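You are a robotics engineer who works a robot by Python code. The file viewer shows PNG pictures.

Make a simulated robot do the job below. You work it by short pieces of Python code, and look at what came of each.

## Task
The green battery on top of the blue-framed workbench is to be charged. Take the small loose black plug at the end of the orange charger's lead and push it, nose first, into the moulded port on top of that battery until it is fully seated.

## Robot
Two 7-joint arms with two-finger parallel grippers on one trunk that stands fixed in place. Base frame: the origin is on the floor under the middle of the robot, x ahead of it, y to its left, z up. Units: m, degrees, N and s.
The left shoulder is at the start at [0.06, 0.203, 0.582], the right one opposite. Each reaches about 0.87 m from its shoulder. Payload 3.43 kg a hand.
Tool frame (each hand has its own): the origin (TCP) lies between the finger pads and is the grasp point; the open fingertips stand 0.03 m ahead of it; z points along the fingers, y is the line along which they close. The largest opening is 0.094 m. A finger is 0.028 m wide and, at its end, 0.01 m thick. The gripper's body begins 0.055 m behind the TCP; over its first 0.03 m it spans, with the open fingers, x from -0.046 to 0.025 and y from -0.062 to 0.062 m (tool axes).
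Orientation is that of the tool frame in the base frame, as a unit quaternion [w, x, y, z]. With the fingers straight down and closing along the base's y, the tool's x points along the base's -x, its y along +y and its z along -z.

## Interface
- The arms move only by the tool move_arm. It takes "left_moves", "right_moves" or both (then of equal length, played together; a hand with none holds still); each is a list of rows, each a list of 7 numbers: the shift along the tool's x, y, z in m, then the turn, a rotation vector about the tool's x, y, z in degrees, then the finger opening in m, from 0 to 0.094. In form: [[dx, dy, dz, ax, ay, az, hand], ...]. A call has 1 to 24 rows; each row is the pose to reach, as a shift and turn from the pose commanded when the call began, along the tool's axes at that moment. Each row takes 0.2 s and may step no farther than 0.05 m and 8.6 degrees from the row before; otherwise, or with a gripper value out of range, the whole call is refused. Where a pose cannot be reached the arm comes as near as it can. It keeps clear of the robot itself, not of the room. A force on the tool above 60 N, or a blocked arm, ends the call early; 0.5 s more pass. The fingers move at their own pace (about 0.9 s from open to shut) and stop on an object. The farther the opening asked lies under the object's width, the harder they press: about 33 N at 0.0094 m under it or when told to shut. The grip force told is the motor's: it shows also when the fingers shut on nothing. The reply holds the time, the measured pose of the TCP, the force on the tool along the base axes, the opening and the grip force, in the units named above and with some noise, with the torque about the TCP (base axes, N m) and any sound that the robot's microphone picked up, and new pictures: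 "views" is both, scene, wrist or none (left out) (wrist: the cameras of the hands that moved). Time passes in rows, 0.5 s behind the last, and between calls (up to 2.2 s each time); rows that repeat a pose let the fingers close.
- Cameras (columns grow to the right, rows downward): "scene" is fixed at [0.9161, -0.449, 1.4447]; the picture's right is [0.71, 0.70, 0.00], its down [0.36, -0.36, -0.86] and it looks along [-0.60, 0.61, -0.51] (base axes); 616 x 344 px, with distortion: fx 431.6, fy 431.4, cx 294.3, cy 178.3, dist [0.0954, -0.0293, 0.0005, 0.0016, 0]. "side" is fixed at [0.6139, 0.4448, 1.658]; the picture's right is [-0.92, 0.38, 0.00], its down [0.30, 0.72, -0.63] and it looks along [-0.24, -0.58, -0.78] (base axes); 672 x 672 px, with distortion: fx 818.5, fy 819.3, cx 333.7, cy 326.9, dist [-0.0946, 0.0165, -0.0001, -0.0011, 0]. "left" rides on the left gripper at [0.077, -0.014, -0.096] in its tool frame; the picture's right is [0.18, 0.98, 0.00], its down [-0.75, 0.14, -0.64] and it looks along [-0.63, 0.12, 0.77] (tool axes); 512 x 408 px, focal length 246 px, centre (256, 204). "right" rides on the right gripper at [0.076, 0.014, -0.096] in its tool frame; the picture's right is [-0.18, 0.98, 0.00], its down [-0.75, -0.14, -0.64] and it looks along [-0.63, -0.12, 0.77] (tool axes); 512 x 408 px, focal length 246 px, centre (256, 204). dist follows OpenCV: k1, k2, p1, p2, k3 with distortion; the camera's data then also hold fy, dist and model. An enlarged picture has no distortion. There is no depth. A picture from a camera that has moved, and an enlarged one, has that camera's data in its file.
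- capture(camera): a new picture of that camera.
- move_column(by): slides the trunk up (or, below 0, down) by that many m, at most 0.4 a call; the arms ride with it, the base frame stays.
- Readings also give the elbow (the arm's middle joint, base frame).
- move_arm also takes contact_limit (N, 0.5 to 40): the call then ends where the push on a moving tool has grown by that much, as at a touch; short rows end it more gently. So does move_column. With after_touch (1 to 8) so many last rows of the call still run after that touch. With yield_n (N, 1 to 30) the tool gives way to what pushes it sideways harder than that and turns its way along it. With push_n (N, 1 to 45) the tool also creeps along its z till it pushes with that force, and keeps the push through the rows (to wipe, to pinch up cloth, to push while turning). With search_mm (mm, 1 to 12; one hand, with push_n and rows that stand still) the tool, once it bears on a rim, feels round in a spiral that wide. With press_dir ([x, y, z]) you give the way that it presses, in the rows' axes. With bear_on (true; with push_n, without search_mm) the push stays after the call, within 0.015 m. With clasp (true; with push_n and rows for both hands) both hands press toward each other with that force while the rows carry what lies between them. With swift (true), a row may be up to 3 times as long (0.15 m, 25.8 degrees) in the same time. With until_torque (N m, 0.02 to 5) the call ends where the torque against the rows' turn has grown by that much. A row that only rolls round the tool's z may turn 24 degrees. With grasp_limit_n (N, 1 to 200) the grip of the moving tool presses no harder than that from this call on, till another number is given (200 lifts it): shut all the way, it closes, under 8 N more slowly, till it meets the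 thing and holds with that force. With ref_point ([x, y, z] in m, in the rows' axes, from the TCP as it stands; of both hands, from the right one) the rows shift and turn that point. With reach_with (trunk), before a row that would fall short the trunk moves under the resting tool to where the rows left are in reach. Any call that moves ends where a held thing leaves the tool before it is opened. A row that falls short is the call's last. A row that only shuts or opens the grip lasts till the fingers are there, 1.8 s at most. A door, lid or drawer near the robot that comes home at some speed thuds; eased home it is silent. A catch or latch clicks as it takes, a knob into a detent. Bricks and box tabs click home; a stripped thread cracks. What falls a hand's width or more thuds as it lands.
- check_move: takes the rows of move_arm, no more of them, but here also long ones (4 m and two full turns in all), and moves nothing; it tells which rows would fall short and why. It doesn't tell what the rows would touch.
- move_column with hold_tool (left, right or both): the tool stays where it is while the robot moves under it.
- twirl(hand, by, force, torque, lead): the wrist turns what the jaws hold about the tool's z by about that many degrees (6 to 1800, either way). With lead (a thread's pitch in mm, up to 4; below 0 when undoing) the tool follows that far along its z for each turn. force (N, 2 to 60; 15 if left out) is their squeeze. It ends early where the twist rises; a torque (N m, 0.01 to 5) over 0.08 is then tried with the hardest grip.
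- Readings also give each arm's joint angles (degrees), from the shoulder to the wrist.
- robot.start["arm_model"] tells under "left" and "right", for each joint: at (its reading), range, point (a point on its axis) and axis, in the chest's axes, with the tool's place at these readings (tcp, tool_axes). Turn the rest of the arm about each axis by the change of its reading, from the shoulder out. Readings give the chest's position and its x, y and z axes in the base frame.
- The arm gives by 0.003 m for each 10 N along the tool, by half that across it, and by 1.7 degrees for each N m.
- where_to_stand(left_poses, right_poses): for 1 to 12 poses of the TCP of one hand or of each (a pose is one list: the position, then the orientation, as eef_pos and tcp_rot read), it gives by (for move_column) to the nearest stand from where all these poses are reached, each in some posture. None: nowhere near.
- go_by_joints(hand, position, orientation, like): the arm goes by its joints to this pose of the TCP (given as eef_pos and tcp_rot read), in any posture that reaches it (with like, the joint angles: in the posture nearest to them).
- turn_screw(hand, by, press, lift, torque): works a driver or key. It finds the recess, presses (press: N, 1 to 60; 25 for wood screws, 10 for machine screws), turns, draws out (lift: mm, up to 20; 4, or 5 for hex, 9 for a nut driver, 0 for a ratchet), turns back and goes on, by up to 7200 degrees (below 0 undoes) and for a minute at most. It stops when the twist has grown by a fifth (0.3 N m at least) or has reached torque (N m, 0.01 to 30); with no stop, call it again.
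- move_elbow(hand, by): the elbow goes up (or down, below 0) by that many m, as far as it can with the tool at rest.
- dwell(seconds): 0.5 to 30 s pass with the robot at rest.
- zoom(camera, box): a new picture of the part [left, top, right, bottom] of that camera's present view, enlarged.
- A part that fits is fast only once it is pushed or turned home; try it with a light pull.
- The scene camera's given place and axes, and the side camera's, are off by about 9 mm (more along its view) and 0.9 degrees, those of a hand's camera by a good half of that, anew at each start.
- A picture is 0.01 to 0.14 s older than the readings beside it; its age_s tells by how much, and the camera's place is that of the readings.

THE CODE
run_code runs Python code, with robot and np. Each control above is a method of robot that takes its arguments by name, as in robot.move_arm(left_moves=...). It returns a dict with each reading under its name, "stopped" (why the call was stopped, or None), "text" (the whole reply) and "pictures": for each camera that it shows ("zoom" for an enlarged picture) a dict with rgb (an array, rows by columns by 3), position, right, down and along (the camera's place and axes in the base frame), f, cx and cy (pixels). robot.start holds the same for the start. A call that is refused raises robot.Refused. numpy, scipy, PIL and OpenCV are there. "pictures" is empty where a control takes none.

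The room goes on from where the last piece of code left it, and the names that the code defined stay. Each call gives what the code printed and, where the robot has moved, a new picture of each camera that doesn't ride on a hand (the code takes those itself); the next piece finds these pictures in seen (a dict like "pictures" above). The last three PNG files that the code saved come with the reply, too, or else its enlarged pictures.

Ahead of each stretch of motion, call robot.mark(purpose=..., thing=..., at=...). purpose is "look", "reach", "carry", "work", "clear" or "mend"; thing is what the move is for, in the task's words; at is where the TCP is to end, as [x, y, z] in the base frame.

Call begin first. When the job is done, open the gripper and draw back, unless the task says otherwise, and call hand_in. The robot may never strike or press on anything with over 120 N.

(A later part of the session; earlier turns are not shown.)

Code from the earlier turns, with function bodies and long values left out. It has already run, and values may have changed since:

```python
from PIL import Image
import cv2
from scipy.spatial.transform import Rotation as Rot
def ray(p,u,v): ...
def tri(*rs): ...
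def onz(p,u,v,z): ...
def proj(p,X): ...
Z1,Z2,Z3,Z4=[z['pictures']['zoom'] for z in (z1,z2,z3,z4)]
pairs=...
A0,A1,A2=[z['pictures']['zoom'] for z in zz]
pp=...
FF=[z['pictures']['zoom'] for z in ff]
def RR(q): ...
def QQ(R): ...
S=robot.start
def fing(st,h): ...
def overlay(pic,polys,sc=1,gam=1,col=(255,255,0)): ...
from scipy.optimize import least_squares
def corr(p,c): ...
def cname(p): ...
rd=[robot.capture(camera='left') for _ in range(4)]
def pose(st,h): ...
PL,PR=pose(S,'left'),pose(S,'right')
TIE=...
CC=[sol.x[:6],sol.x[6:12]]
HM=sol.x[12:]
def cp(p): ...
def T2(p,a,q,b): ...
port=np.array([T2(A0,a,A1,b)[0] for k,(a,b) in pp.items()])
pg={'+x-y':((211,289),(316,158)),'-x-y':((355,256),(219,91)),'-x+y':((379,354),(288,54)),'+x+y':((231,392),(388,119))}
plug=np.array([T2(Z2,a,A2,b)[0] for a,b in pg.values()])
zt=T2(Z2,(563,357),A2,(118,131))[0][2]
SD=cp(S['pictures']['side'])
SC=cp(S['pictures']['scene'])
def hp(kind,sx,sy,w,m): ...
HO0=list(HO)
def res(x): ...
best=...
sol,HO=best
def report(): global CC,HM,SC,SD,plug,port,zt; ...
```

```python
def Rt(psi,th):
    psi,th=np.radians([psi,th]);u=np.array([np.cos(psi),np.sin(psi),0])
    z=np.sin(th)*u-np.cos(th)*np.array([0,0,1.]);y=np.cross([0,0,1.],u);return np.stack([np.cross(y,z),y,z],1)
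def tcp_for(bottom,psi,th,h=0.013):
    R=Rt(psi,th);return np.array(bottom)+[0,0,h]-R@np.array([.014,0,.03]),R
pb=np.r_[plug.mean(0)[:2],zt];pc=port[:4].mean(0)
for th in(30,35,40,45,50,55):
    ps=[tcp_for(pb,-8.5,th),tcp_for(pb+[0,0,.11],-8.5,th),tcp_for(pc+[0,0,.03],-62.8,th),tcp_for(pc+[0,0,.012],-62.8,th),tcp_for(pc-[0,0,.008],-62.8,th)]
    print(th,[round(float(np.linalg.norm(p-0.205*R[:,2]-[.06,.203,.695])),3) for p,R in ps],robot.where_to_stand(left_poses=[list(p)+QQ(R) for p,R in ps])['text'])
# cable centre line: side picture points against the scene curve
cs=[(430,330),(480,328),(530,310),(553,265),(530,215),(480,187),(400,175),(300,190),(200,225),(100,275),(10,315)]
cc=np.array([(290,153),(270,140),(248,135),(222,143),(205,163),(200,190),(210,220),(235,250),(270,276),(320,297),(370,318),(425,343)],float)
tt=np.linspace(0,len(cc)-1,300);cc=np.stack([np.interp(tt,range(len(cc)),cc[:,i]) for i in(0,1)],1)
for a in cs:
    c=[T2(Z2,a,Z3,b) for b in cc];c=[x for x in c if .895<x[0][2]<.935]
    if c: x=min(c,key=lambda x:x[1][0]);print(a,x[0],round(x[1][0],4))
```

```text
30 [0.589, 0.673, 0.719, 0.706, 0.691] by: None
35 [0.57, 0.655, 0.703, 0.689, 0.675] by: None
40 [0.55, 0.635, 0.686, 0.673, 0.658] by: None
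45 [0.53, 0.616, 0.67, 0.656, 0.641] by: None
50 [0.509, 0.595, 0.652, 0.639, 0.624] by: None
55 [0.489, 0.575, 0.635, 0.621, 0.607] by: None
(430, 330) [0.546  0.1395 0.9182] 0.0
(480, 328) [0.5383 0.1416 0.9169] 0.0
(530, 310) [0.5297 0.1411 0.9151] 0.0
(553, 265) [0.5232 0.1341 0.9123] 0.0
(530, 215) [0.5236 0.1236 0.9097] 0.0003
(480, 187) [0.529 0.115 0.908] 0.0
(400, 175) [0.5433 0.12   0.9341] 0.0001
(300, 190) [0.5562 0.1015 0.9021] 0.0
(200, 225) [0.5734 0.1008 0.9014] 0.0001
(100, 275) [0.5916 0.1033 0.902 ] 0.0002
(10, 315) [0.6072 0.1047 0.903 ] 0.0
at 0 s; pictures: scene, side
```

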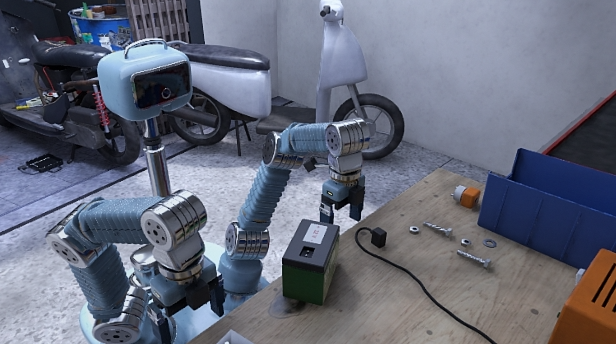

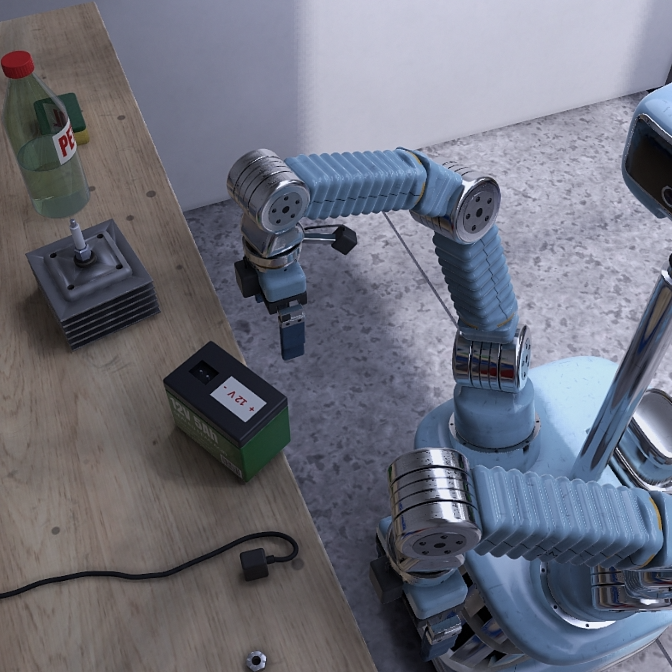

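```python
AM=S['arm_model']
def fk(h,q,cz,full=False):
    m=AM[h];R=np.eye(3);t=np.zeros(3);pts=[]
    for i in range(7):
        a=np.array(m['axis'][i]);a/=np.linalg.norm(a);p=np.array(m['point'][i])
        pts.append(R@p+t+[0,0,cz])
        Ri=Rot.from_rotvec(a*np.radians(q[i]-m['at'][i])).as_matrix()
        t=t+R@(p-Ri@p);R=R@Ri
    P=R@np.array(m['tcp'])+t+[0,0,cz];RT=R@np.array(m['tool_axes']).T
    return (P,RT,pts) if full else (P,RT)
def ik(h,P,R,cz,q0=None):
    m=AM[h];rg=np.array(m['range']);q0=np.array(m['at'] if q0 is None else q0)
    def f(q):
        p,r=fk(h,q,cz);return np.r_[(p-P)*1000,Rot.from_matrix(r@R.T).as_rotvec()*300,(q-q0)*0.003]
    s=least_squares(f,np.clip(q0,rg[:,0]+.1,rg[:,1]-.1),bounds=(rg[:,0],rg[:,1]));return s.x,np.linalg.norm(s.fun[:6])
for e in(2,10,20,30,40,62):
    q=list(AM['left']['at']);q[3]=e;pts=fk('left',q,0,True)[2];print(e,np.linalg.norm(pts[5]-pts[1]))
for th in(45,50,55,60,65,70):
    ps=[tcp_for(pb,-8.5,th),tcp_for(pb+[0,0,.11],-8.5,th),tcp_for(pc+[0,0,.03],-62.8,th),tcp_for(pc+[0,0,.012],-62.8,th),tcp_for(pc-[0,0,.008],-62.8,th)]
    for p,R in ps:
        q,e=ik('left',p,R,.694);print(th,p,q.round(0),round(e,1),robot.where_to_stand(left_poses=[list(p)+QQ(R)])['text'])
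```

```text
2 0.6611860246344505
10 0.6638664273679681
20 0.6626758094589829
30 0.6564497999941665
40 0.645236012834957
62 0.6034869043749812
45 [0.5553 0.1375 0.9432] [-23.   7.   4.  87. -34.  53.  23.] 0.0 by: 0.1
45 [0.5553 0.1375 1.0532] [-27.  15.   5.  57. -32.  75.  15.] 0.0 by: 0.1
45 [ 0.5467 -0.0401  1.0585] [-28.  45.  45.  13. -33.  97. -26.] 5.0 by: None
45 [ 0.5467 -0.0401  1.0405] [-26.  36.  21.  30.  -9.  87. -28.] 0.0 by: None
45 [ 0.5467 -0.0401  1.0205] [-23.  32.  22.  42.  -8.  79. -28.] 0.0 by: None
50 [0.5527 0.1379 0.9421] [-23.   4.   3.  92. -38.  46.  26.] 0.0 by: 0.1
50 [0.5527 0.1379 1.0521] [-27.  11.   6.  65. -34.  66.  17.] 0.0 by: 0.1
50 [ 0.5454 -0.0377  1.0574] [-24.  34.  22.  34.  -6.  82. -28.] 0.0 by: None
50 [ 0.5454 -0.0377  1.0394] [-21.  30.  23.  44.  -5.  75. -29.] 0.0 by: None
50 [ 0.5454 -0.0377  1.0194] [-18.  27.  24.  52.  -3.  70. -30.] 0.0 by: None
55 [0.5501 0.1383 0.9408] [-24.   1.   3.  98. -43.  39.  32.] 0.0 by: 0.1
55 [0.5501 0.1383 1.0508] [-27.   7.   6.  73. -37.  58.  21.] 0.0 by: 0.1
55 [ 0.5443 -0.0354  1.056 ] [-19.  28.  25.  46.  -2.  71. -30.] 0.0 by: None
55 [ 0.5443 -0.0354  1.038 ] [-17.  25.  25.  54.  -0.  66. -31.] 0.0 by: None
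55 [ 0.5443 -0.0354  1.018 ] [-15.  23.  25.  60.   2.  62. -33.] 0.0 by: 0.1
60 [0.5477 0.1386 0.9392] [-23.  -1.   3. 103. -51.  33.  39.] 0.0 by: 0.1
60 [0.5477 0.1386 1.0492] [-26.   4.   6.  79. -40.  51.  24.] 0.0 by: 0.1
60 [ 0.5431 -0.0332  1.0545] [-15.  24.  26.  56.   3.  62. -33.] 0.0 by: 0.1
60 [ 0.5431 -0.0332  1.0365] [-13.  22.  26.  62.   6.  58. -35.] 0.0 by: 0.1
60 [ 0.5431 -0.0332  1.0165] [-11.  20.  26.  67.   8.  54. -38.] 0.0 by: 0.1
65 [0.5455 0.139  0.9375] [-23.  -2.   3. 108. -62.  27.  49.] 0.0 by: 0.0
65 [0.5455 0.139  1.0475] [-26.   1.   5.  86. -45.  44.  29.] 0.0 by: 0.1
65 [ 0.5421 -0.0312  1.0527] [-11.  20.  27.  63.  10.  54. -38.] 0.0 by: 0.1
65 [ 0.5421 -0.0312  1.0347] [ -9.  19.  27.  68.  12.  51. -41.] 0.0 by: 0.1
65 [ 0.5421 -0.0312  1.0147] [ -8.  18.  27.  73.  15.  48. -44.] 0.0 by: 0.1
70 [0.5433 0.1393 0.9355] [-23.  -4.   2. 112. -78.  23.  65.] 0.0 by: 0.0
70 [0.5433 0.1393 1.0455] [-25.  -2.   5.  91. -51.  37.  36.] 0.0 by: 0.1
70 [ 0.5411 -0.0293  1.0508] [ -8.  18.  28.  70.  18.  47. -44.] 0.0 by: 0.1
70 [ 0.5411 -0.0293  1.0328] [ -6.  16.  27.  74.  21.  45. -48.] 0.0 by: 0.1
70 [ 0.5411 -0.0293  1.0128] [ -5.  16.  27.  79.  24.  42. -52.] 0.0 by: 0.1
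at 0 s; pictures: scene, side
```

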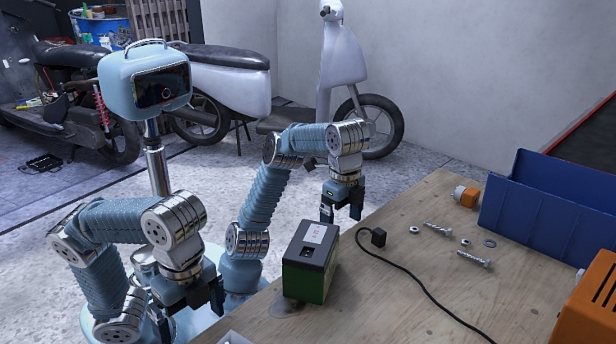

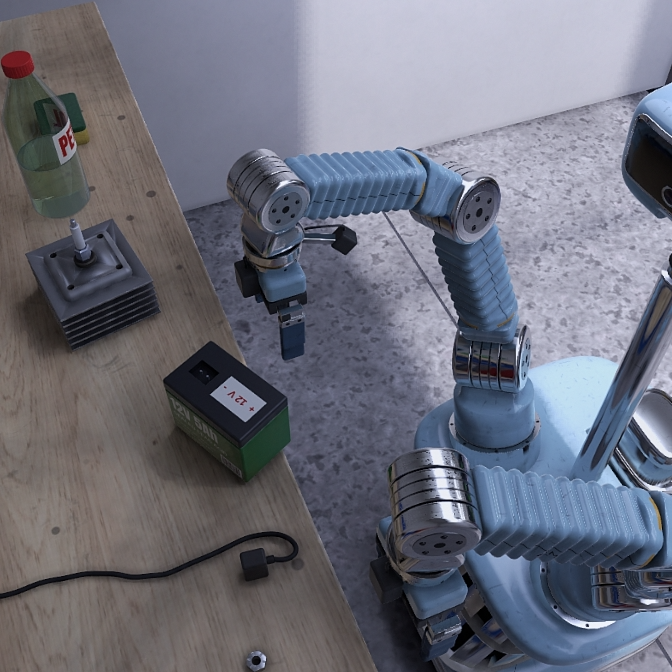

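```python
robot.mark(purpose='reach',thing='small loose black plug',at=[0.425,0.203,0.967])
st=robot.move_column(by=0.11);print(st['text'])
def row(P0,R0,P,R,g): return [float(v) for v in np.r_[R0.T@(P-P0),np.degrees(Rot.from_matrix(R0.T@R).as_rotvec()),g]]
P0,R0,_=pose(st,'left')
for th in(50,54,57,60):
    ps=[tcp_for(pb+[-.02,.003,.035],-8.5,th),tcp_for(pb,-8.5,th),tcp_for(pb+[0,0,.11],-8.5,th),tcp_for(pc+[0,0,.035],-62.8,th),tcp_for(pc+[0,0,.012],-62.8,th),tcp_for(pc-[0,0,.008],-62.8,th)]
    print(th,robot.check_move(left_moves=[row(P0,R0,p,R,.04) for p,R in ps])['text'])
```

```text
time: 1.9
left_eef_pos: [0.4246, 0.2026, 0.9653]
left_tcp_rot: [-0.001, -0.001, 1.0, 0.0]
left_wrist_force: [0.1, -0.4, -0.2]
left_moment: [-0.02, 0.0, 0.01]
left_gripper_width: 0.0938
left_gripper_force: 0.0
left_joint angles: [-22.2, 11.4, 3.0, 62.8, -20.4, 113.3, 18.2]
left_elbow: [0.1564, 0.2758, 1.0166]
right_eef_pos: [0.4234, -0.2032, 0.9664]
right_tcp_rot: [-0.001, 0.0, 1.0, -0.001]
right_wrist_force: [-0.9, -0.8, -0.4]
right_moment: [0.03, 0.03, -0.02]
right_gripper_width: 0.094
right_gripper_force: 0.0
right_joint angles: [-46.2, 12.7, -29.4, 62.3, -14.0, 112.0, 12.4]
right_elbow: [0.1489, -0.2525, 1.0235]
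trunk travel left (down, up): [-0.247, 0.003]
chest position: [0.0016, -0.0003, 0.6898]
chest axes: [[1.0, 0.0, -0.002], [0.0, 1.0, -0.0001], [0.002, 0.0001, 1.0]]
50 every row is in reach
54 every row is in reach
57 every row is in reach
60 every row is in reach
at 2 s; pictures: scene, side
```

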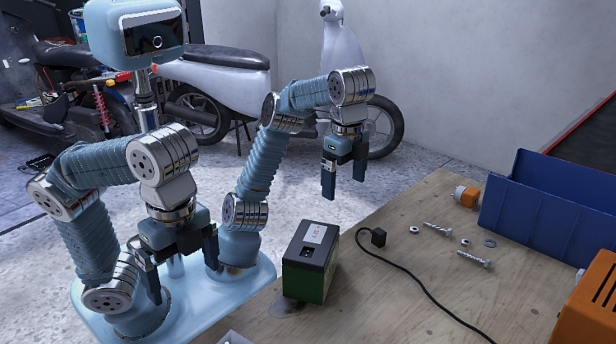

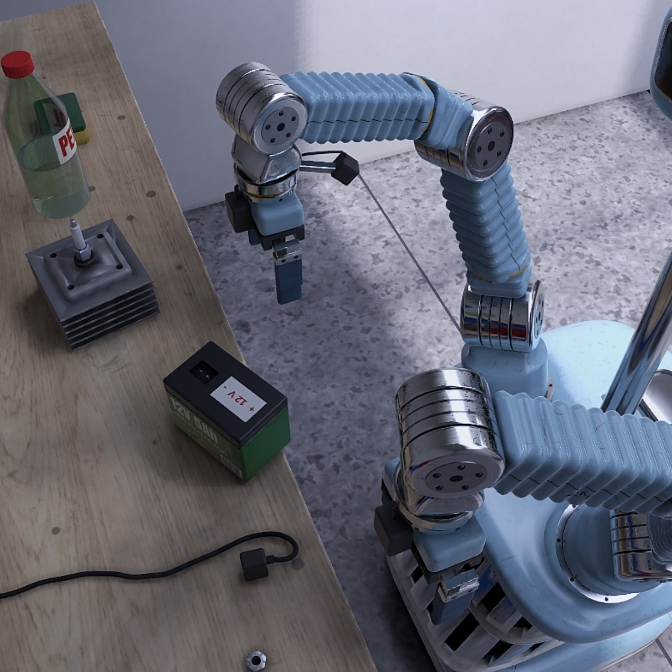

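```python
TH=55
CMD=[P0.copy(),R0.copy()]
def slerp(Ra,Rb,t): return Ra@Rot.from_rotvec(Rot.from_matrix(Ra.T@Rb).as_rotvec()*t).as_matrix()
def go(poses,**kw):
    global st
    rows=[row(CMD[0],CMD[1],p,R,g) for p,R,g in poses]
    st=robot.move_arm(left_moves=rows,**kw)
    if st['stopped'] is None: CMD[0],CMD[1]=np.array(poses[-1][0]),poses[-1][1]
    else: CMD[0],CMD[1],_=pose(st,'left')
    print('\n'.join(l for l in st['text'].split('\n') if not l.startswith(('right','chest axes'))))
    p,R,_=pose(st,'left');print('err',p-poses[-1][0],np.degrees(Rot.from_matrix(R@poses[-1][1].T).as_rotvec()))
    return st
P1,R1=tcp_for(pb+[-.02,.003,.03],-8.5,TH)
n=12;ps=[]
C=np.array([0.47,0.16,0.99])
for i in range(1,n+1):
    t=i/n;s=t*t*(3-2*t)
    ps.append(((1-s)**2*P0+2*s*(1-s)*C+s*s*P1,slerp(R0,R1,s),0.094+(0.04-0.094)*s))
robot.mark(purpose='reach',thing='small loose black plug',at=[float(v) for v in tcp_for(pb,-8.5,TH)[0]])
st1=go(ps,views='wrist')
def zoomat(cam,X,half):
    p=cp(S['pictures'][cam]);u,v=proj(p,X)[0];hv=half if cam=='side' else half*346/616
    return robot.zoom(camera=cam,box=[int(u-half),int(v-hv),int(u+half),int(v+hv)])['pictures']['zoom']
W1=st1['pictures']['left']
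B0=zoomat('side',P1+[-.01,0,0],80);B1=zoomat('scene',P1,70)
Image.fromarray(overlay(W1,fing(st1,'left')+[plug],2,.7)).save('w.png')
Image.fromarray(overlay(cp(B0),fing(st1,'left')+[plug],1,.6)).save('b0.png')
Image.fromarray(overlay(cp(B1),fing(st1,'left')+[plug],2,.6)).save('b1.png')
```

```text
time: 5.5
left_eef_pos: [0.5297, 0.1419, 0.974]
left_tcp_rot: [0.461, 0.068, 0.884, -0.035]
left_wrist_force: [-0.4, 0.0, -0.5]
left_moment: [0.02, 0.0, -0.02]
left_gripper_width: 0.041
left_gripper_force: 0.2
left_joint angles: [-24.4, -1.4, 5.2, 94.3, -40.8, 46.0, 28.7]
left_elbow: [0.0822, 0.3075, 1.0192]
left joints allow a turn about the tool's z of: [200.0, -140.0]
trunk travel left (down, up): [-0.247, 0.003]
chest position: [0.0014, -0.0003, 0.6898]
err [-0.0004  0.0006  0.0032] [ 0.0342 -0.086  -0.2731]
at 5 s; pictures: scene, side, w.png, b0.png, b1.png
```

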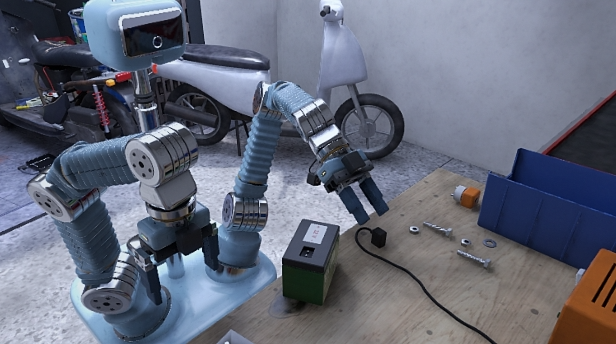

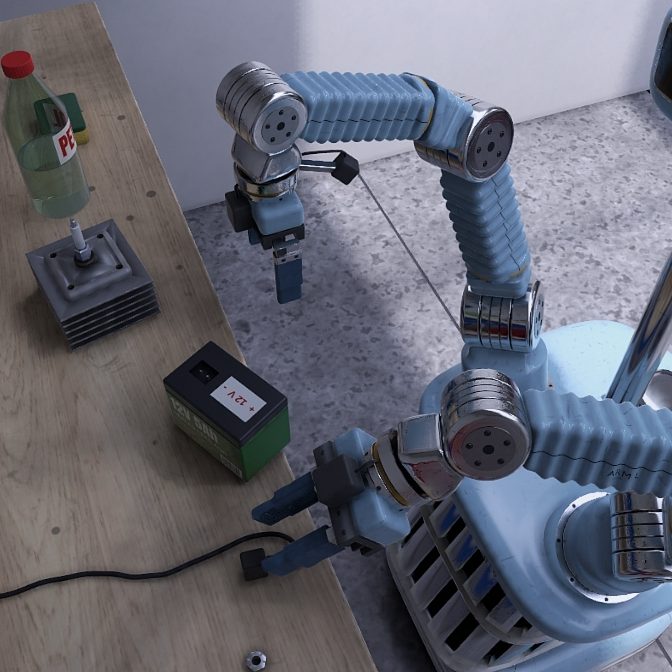

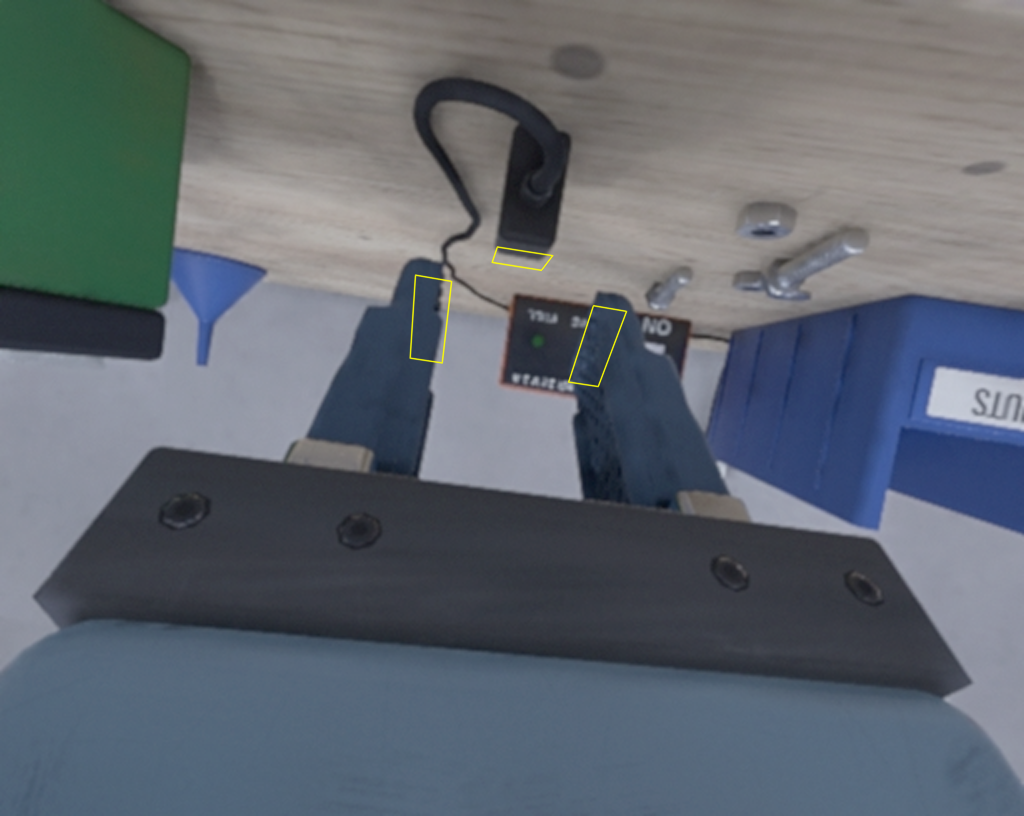

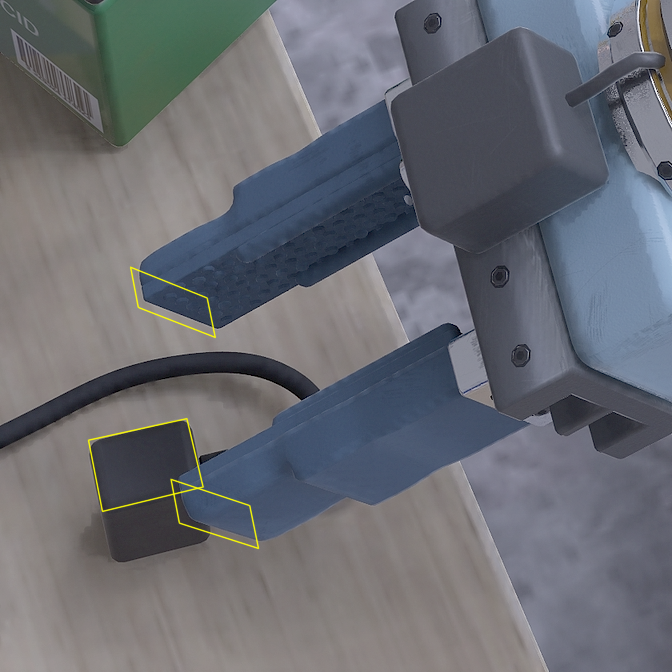

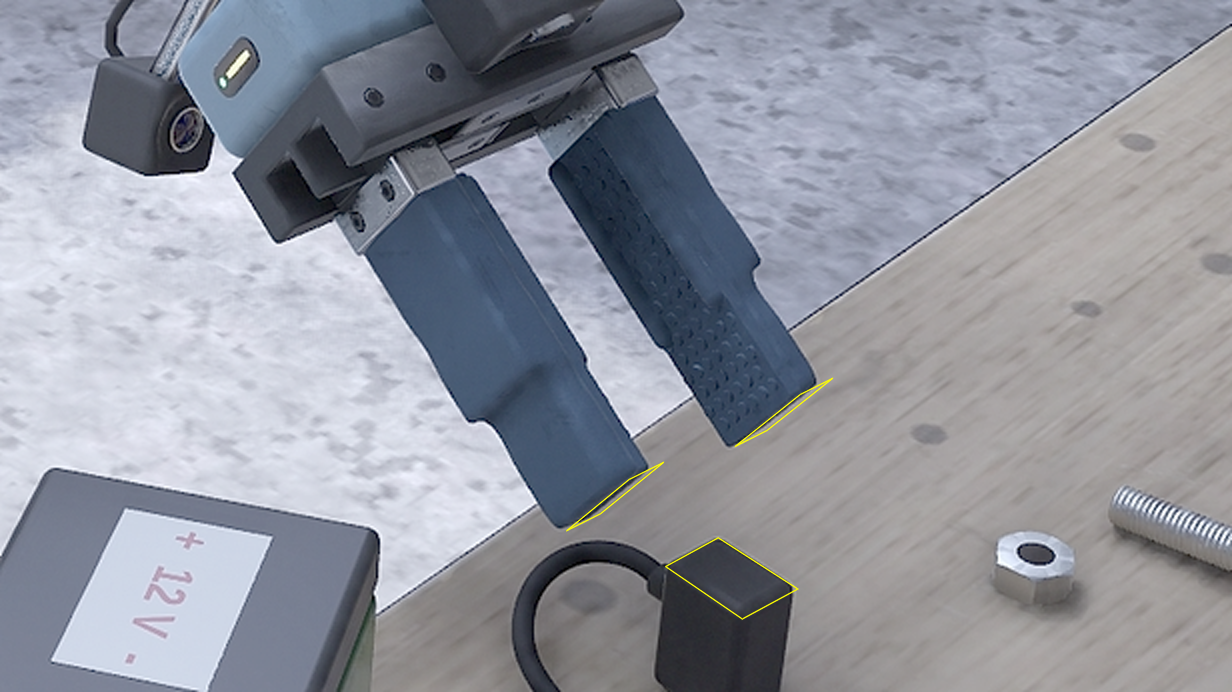

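```python
WZ1=robot.zoom(camera='left',box=[190,10,360,205])['pictures']['zoom']
CH0=robot.zoom(camera='left',box=[245,140,355,205])['pictures']['zoom']
u0=np.array([np.cos(np.radians(-8.5)),np.sin(np.radians(-8.5)),0])
P2,R2=tcp_for(pb+0.0035*u0,-8.5,TH,h=0.0125)
ps=[]
for i in range(1,7):
    t=i/6;s=t*t*(3-2*t);ps.append((P1+(P2-P1)*s,R2,0.04))
st2=go(ps,views='wrist')
W2=st2['pictures']['left']
B2=zoomat('scene',P2,50);B3=zoomat('side',P2,60)
Image.fromarray(np.hstack([WZ1['rgb'][::-1,::-1],CH0['rgb'][::-1,::-1]])).save('wz.png')
Image.fromarray(overlay(W2,[],2,.7)[::-1,::-1]).save('w.png')
Image.fromarray(overlay(cp(B2),fing(st2,'left')+[plug],2,.6)).save('b1.png')
```

```text
time: 7.1
left_eef_pos: [0.5523, 0.1362, 0.9434]
left_tcp_rot: [0.461, 0.068, 0.884, -0.035]
left_wrist_force: [-0.4, 0.2, -0.2]
left_moment: [0.0, 0.02, 0.02]
left_gripper_width: 0.041
left_gripper_force: 0.1
left_joint angles: [-23.1, 1.4, 4.1, 96.7, -43.0, 40.5, 31.0]
left_elbow: [0.1031, 0.299, 1.0174]
left joints allow a turn about the tool's z of: [200.0, -140.0]
trunk travel left (down, up): [-0.247, 0.003]
chest position: [0.0015, -0.0003, 0.6898]
err [-0.0013 -0.0016  0.0031] [ 0.0342 -0.086  -0.2731]
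at 7 s; pictures: scene, side, wz.png, w.png, b1.png
```

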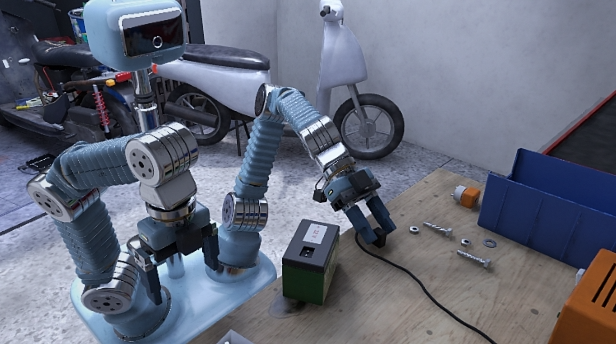

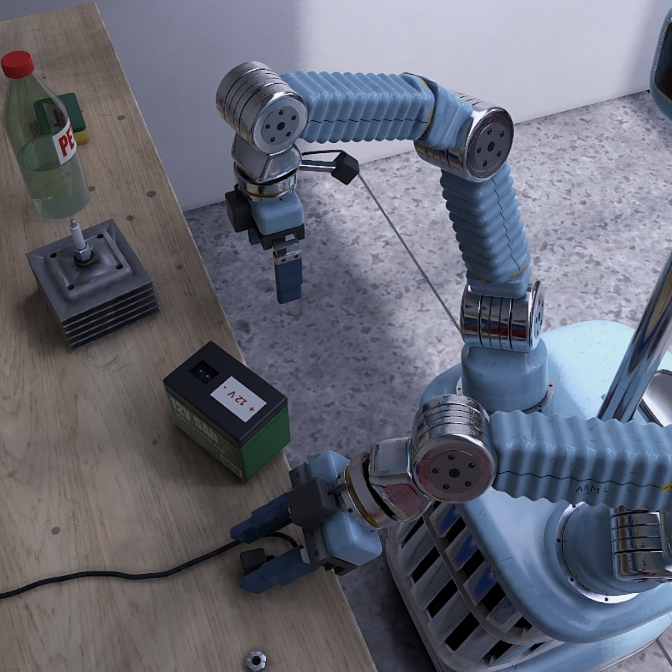

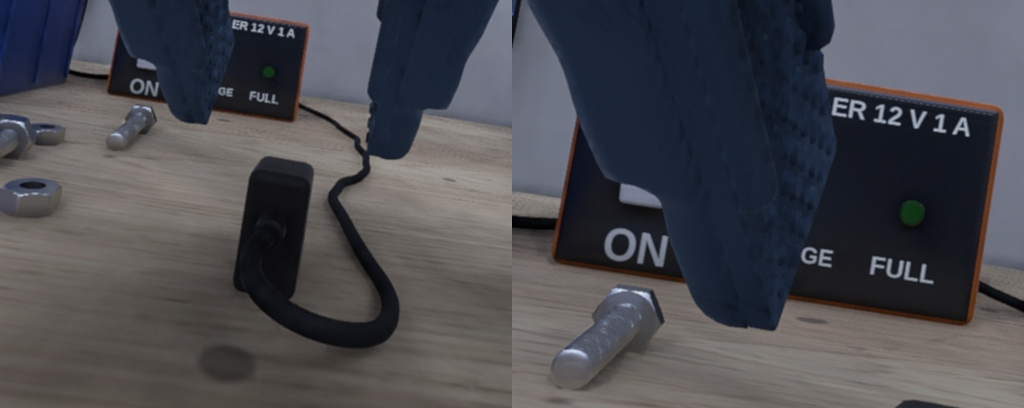

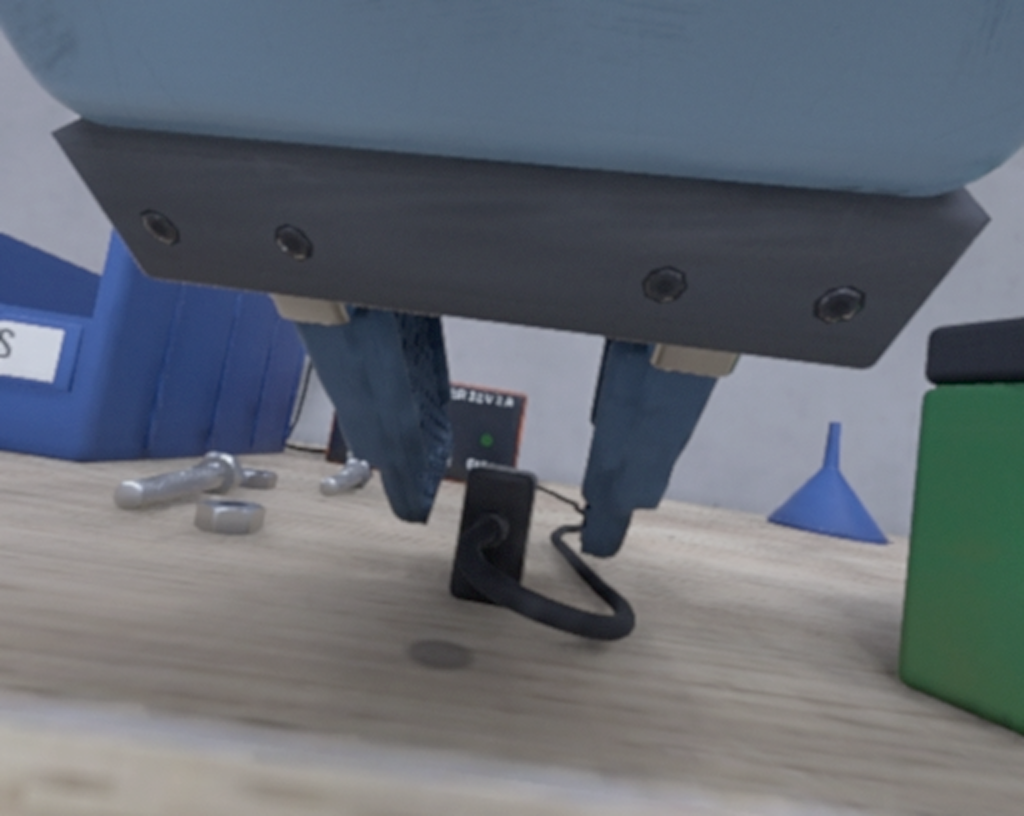

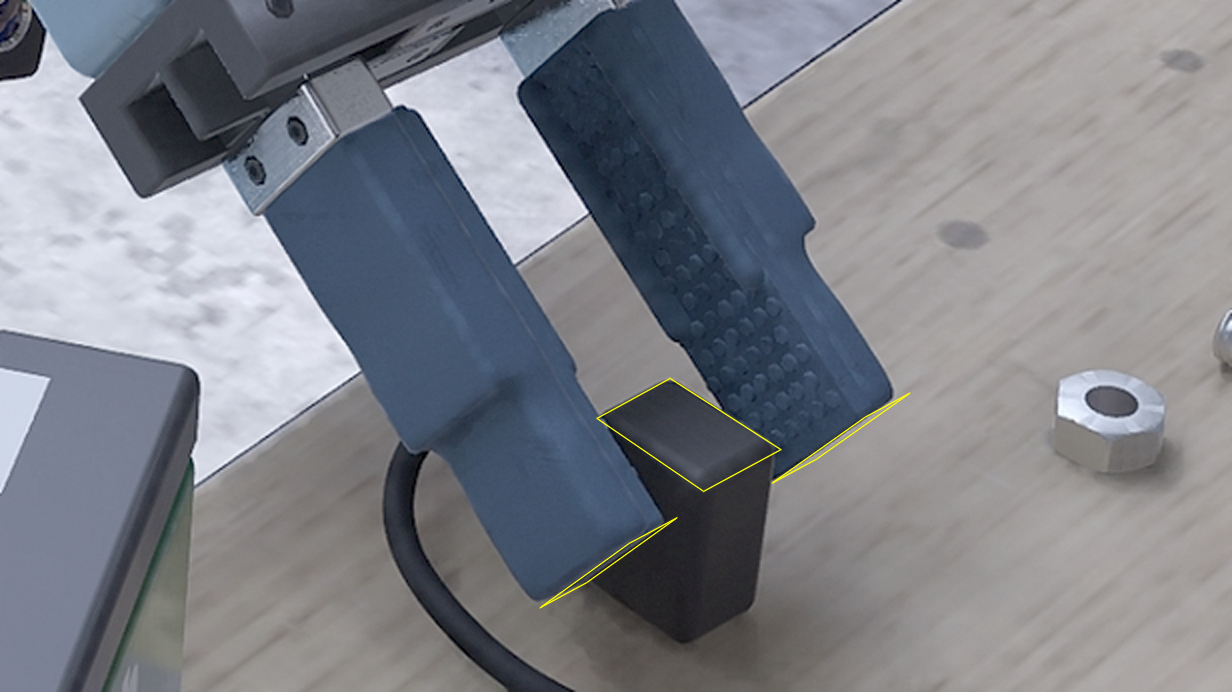

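```python
P3=P2+np.array([0.0005,0.0018,-0.002])
robot.mark(purpose='reach',thing='small loose black plug',at=[float(v) for v in P3])
st3=go([(P3,R2,0.032),(P3,R2,0.0)],views='wrist')
W3=st3['pictures']['left']
WZ3=robot.zoom(camera='left',box=[195,80,335,192])['pictures']['zoom']
B4=zoomat('scene',pb+[0,0,.02],35);B5=zoomat('side',pb+[0,0,.02],40)
Image.fromarray(overlay(WZ3,[],2,.6)[::-1,::-1]).save('w.png')
Image.fromarray(overlay(cp(B4),[plug],2,.6)).save('b1.png')
Image.fromarray(overlay(cp(B5),[plug],1,.6)).save('b0.png')
```

```text
time: 7.8
left_eef_pos: [0.5523, 0.1397, 0.9419]
left_tcp_rot: [0.461, 0.068, 0.884, -0.035]
left_wrist_force: [-1.1, -0.6, 3.5]
left_moment: [-0.07, -0.03, -0.01]
left_gripper_width: 0.0168
left_gripper_force: 32.9
left_joint angles: [-22.7, 1.4, 3.8, 96.8, -42.5, 40.0, 30.3]
left_elbow: [0.1, 0.3041, 1.0181]
left joints allow a turn about the tool's z of: [200.0, -140.0]
trunk travel left (down, up): [-0.247, 0.003]
chest position: [0.0013, -0.0004, 0.6899]
err [-0.0018  0.0001  0.0036] [ 0.0342 -0.086  -0.2731]
at 8 s; pictures: scene, side, w.png, b1.png, b0.png
```

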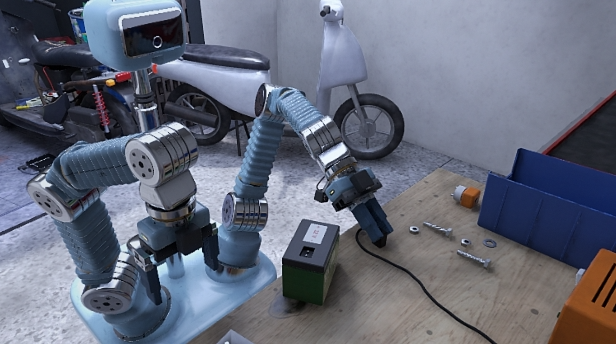

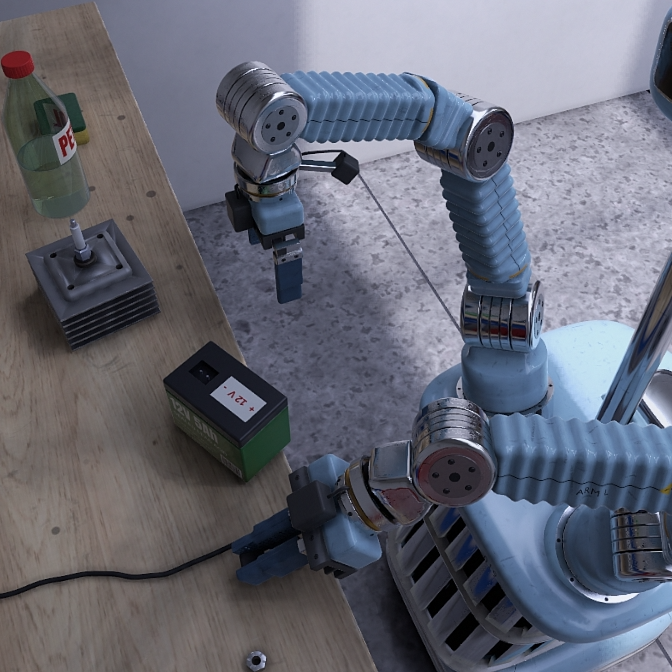

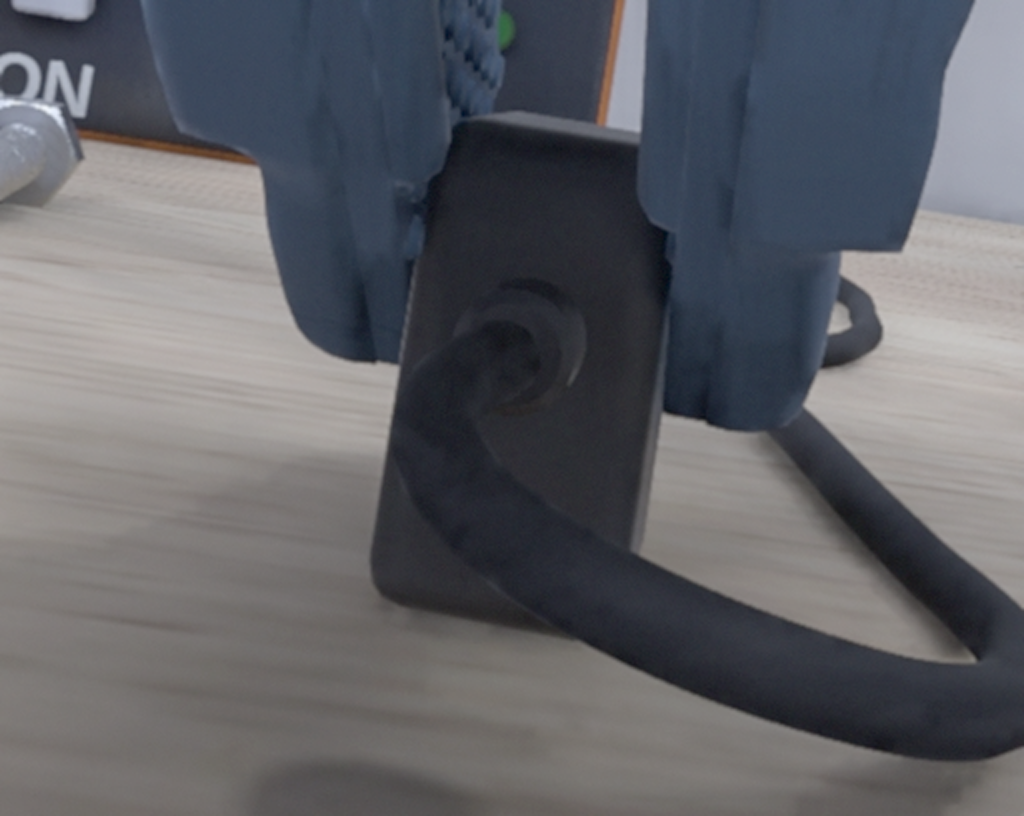

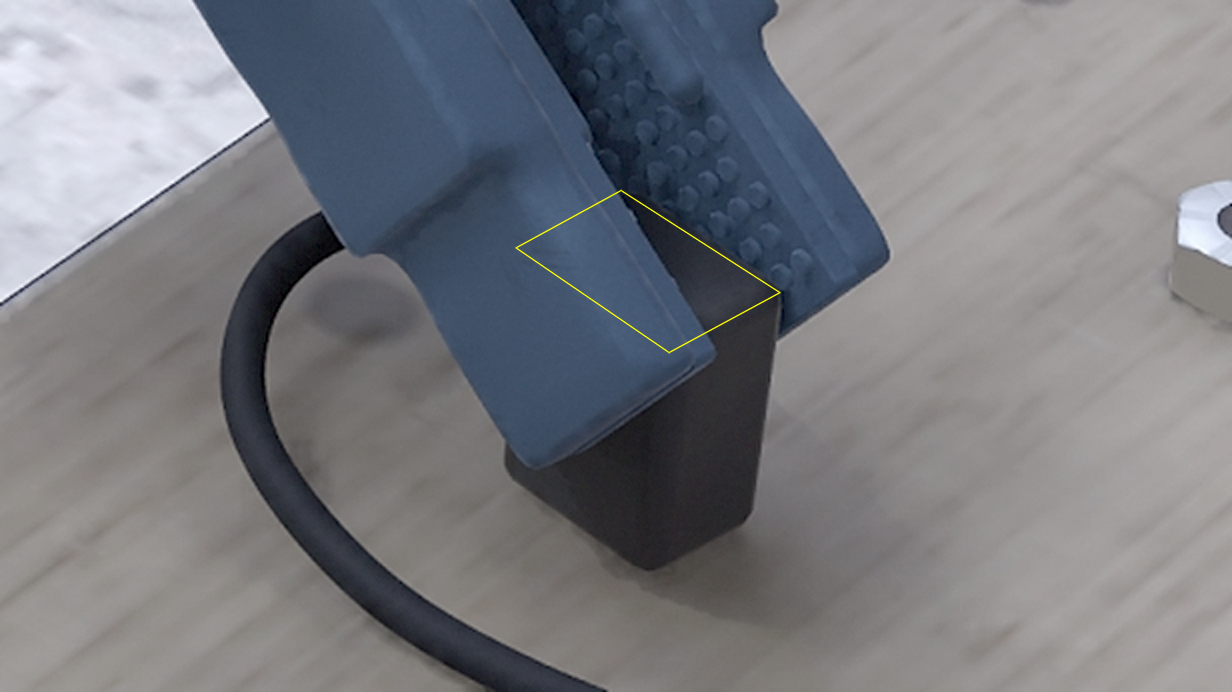

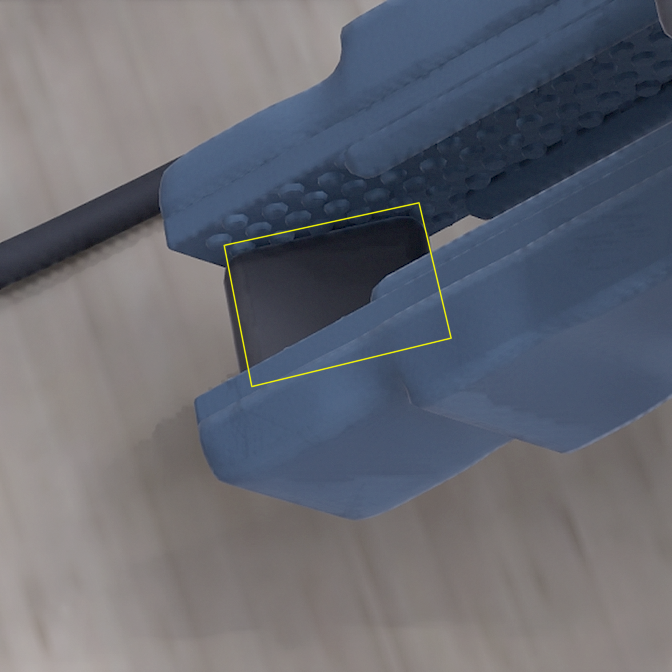

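```python
Pm,Rm,_=pose(st3,'left')
nose=R2.T@(pb+[0.0002,0.0013,0]-Pm);print('nose in tool',nose)
d=(port[0]-port[3])+(port[1]-port[2]);e=(port[1]-port[0])+(port[2]-port[3])
lab=np.array([T2(Z1,a,Z4,b)[0] for k,(a,b) in pairs.items() if 'lab' in k]);dl=lab[0]-lab[3]+lab[1]-lab[2]
print(np.degrees(np.arctan2(d[1],d[0])),np.degrees(np.arctan2(e[1],e[0]))-90,np.degrees(np.arctan2(dl[1],dl[0])))
PSI=-62.8
b0=P3+R2@nose;b3=pc+[0,0,.014]
b1=b0+[0.005,0,.11];b2=np.array([0.59,0.07,1.04])
n=20;ps=[]
for i in range(1,n+1):
    t=i/n;s=t*t*(3-2*t)
    b=(1-s)**3*b0+3*s*(1-s)**2*b1+3*s*s*(1-s)*b2+s**3*b3
    k=np.clip((s-0.04)/0.85,0,1);R=Rt(-8.5+(PSI+8.5)*k,TH)
    ps.append((b-R@nose,R,0.0));print(b,round(k,2))
print(robot.check_move(left_moves=[row(CMD[0],CMD[1],p,R,g) for p,R,g in ps])['text'])
robot.mark(purpose='carry',thing='small loose black plug',at=[float(v) for v in ps[-1][0]])
st4=go(ps,views='wrist')
W4=st4['pictures']['left']
WZ4=robot.zoom(camera='left',box=[195,50,335,162])['pictures']['zoom']
B6=zoomat('scene',pc+[0,0,.015],40);B7=zoomat('side',pc+[0,0,.015],40)
Image.fromarray(overlay(W4,[],2,.6)[::-1,::-1]).save('w.png')
Image.fromarray(overlay(cp(B6),[port[:4]],2,.5)).save('b1.png')
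Image.fromarray(overlay(cp(B7),[port[:4]],1,.5)).save('b0.png')
```

```text
nose in tool [ 0.0267 -0.0004  0.0365]
-62.821035433191476 -62.92279371260969 -63.15739514188273
[0.5686 0.137  0.8979] 0.0
[0.5689 0.1368 0.9046] 0.0
[0.5695 0.1363 0.9147] 0.02
[0.5703 0.1348 0.9274] 0.08
[0.5714 0.1321 0.9415] 0.14
[0.5727 0.1278 0.9562] 0.21
[0.574  0.1214 0.9705] 0.28
[0.5752 0.1127 0.9836] 0.37
[0.576  0.1017 0.9948] 0.45
[0.5763 0.0885 1.0038] 0.54
[0.5759 0.0732 1.0102] 0.63
[0.5747 0.0564 1.0141] 0.72
[0.5725 0.0384 1.0154] 0.8
[0.5696 0.0201 1.0147] 0.88
[0.566  0.0022 1.0123] 0.95
[ 0.562  -0.0144  1.0089] 1.0
[ 0.5582 -0.0288  1.0051] 1.0
[ 0.5549 -0.0402  1.0017] 1.0
[ 0.5526 -0.0475  0.9992] 1.0
[ 0.5518 -0.0501  0.9984] 1.0
every row is in reach
time: 12.1
left_eef_pos: [0.5451, -0.0366, 1.0446]
left_tcp_rot: [0.394, 0.466, 0.755, -0.24]
left_wrist_force: [0.8, 0.9, -0.1]
left_moment: [0.03, -0.07, 0.02]
left_gripper_width: 0.0168
left_gripper_force: 32.8
left_joint angles: [-22.3, 25.4, 16.8, 50.5, 3.6, 68.4, -32.7]
left_elbow: [0.2216, 0.2323, 0.9972]
left joints allow a turn about the tool's z of: [150.0, -210.0]
trunk travel left (down, up): [-0.247, 0.003]
chest position: [0.0018, -0.0005, 0.6898]
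err [-0.0004  0.0003  0.0035] [ 0.1727 -0.2212 -0.4239]
at 12 s; pictures: scene, side, w.png, b1.png, b0.png
```

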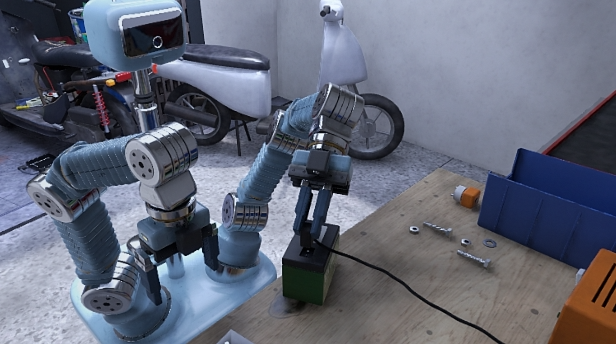

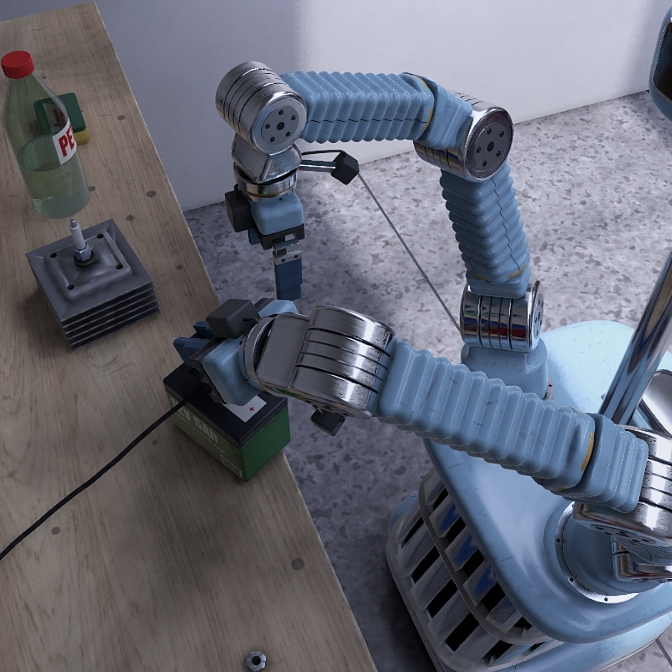

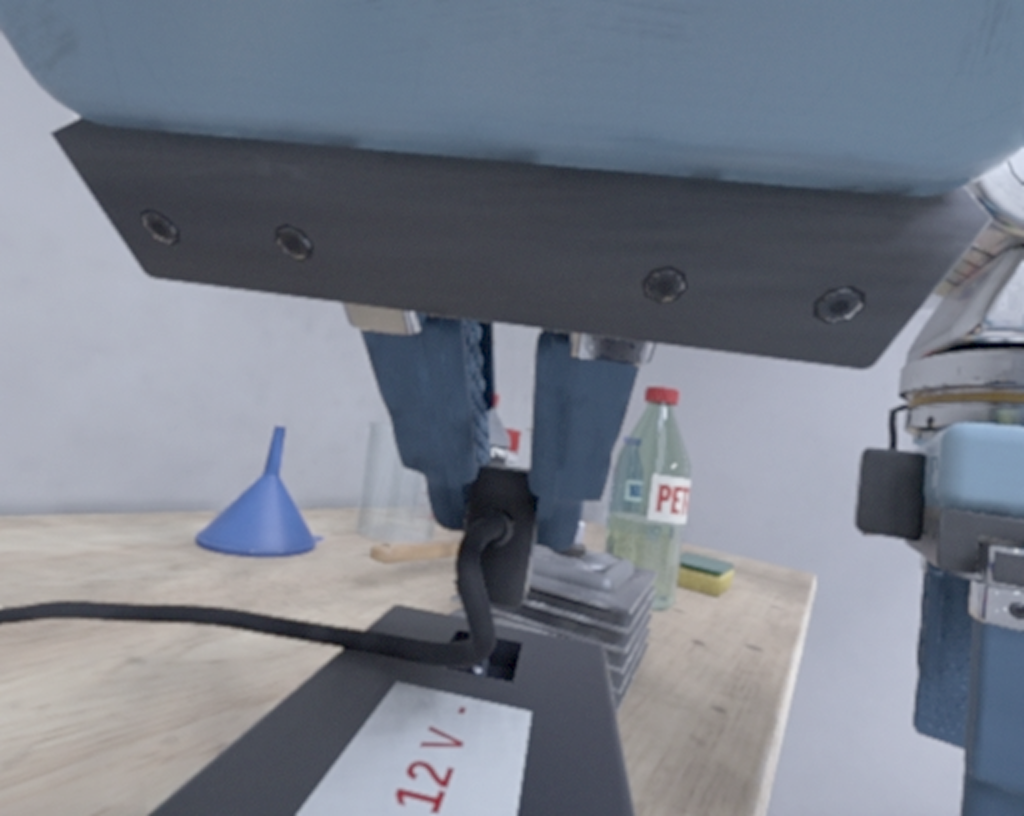

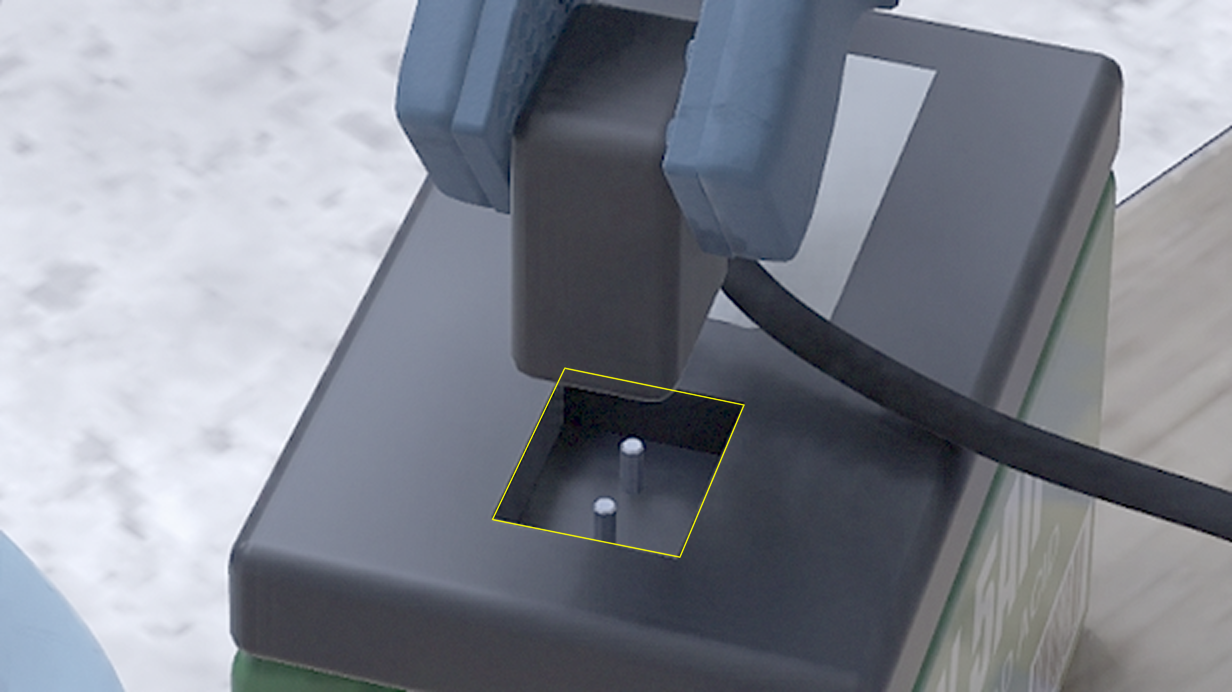

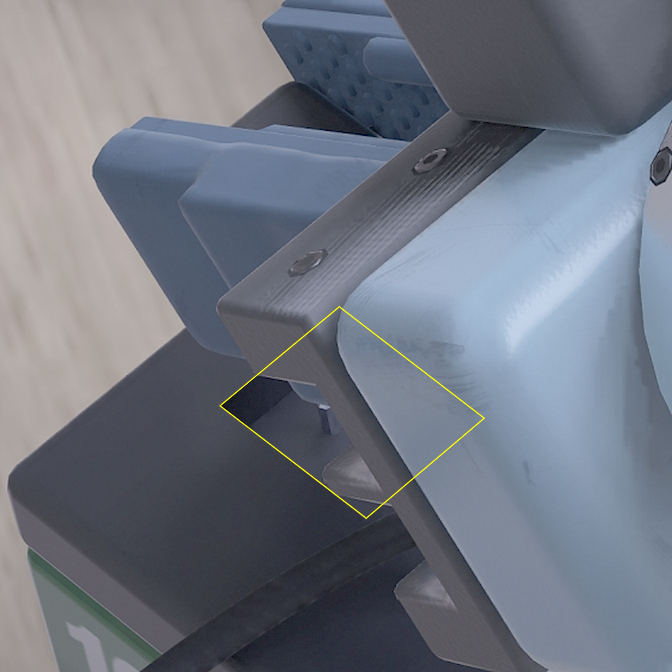

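```python
def plugbox(st,dx=np.zeros(3),L=.0235,Wd=.018,H=.0325):
    P,R,_=pose(st,'left');Rp=R@Rm.T;b=P+R@nose+dx
    u=Rp@u0;w=Rp@np.array([0,0,1.]);v=np.cross(w,u)
    bot=np.array([b+u*L/2*i+v*Wd/2*j for i,j in((1,1),(1,-1),(-1,-1),(-1,1))]);top=bot+w*H
    return [bot,top]+[np.array([a,c]) for a,c in zip(bot,top)]
print(plugbox(st4)[0].mean(0)-pc)
WZ5=robot.zoom(camera='left',box=[195,35,335,147])['pictures']['zoom']
Image.fromarray(overlay(WZ5,plugbox(st4)+[port[:4],lab],2,.5)[::-1,::-1]).save('w.png')
Image.fromarray(overlay(cp(B6),plugbox(st4),2,.5)).save('b1.png')
Image.fromarray(np.hstack([overlay(cp(B7),plugbox(st4)+fing(st4,'left'),1,.5),overlay(cp(B5),plugbox(st3)+fing(st3,'left'),1,.5)])).save('b0.png')
```

```text
[-0.0003  0.0004  0.0174]
at 12 s; pictures: w.png, b1.png, b0.png
```

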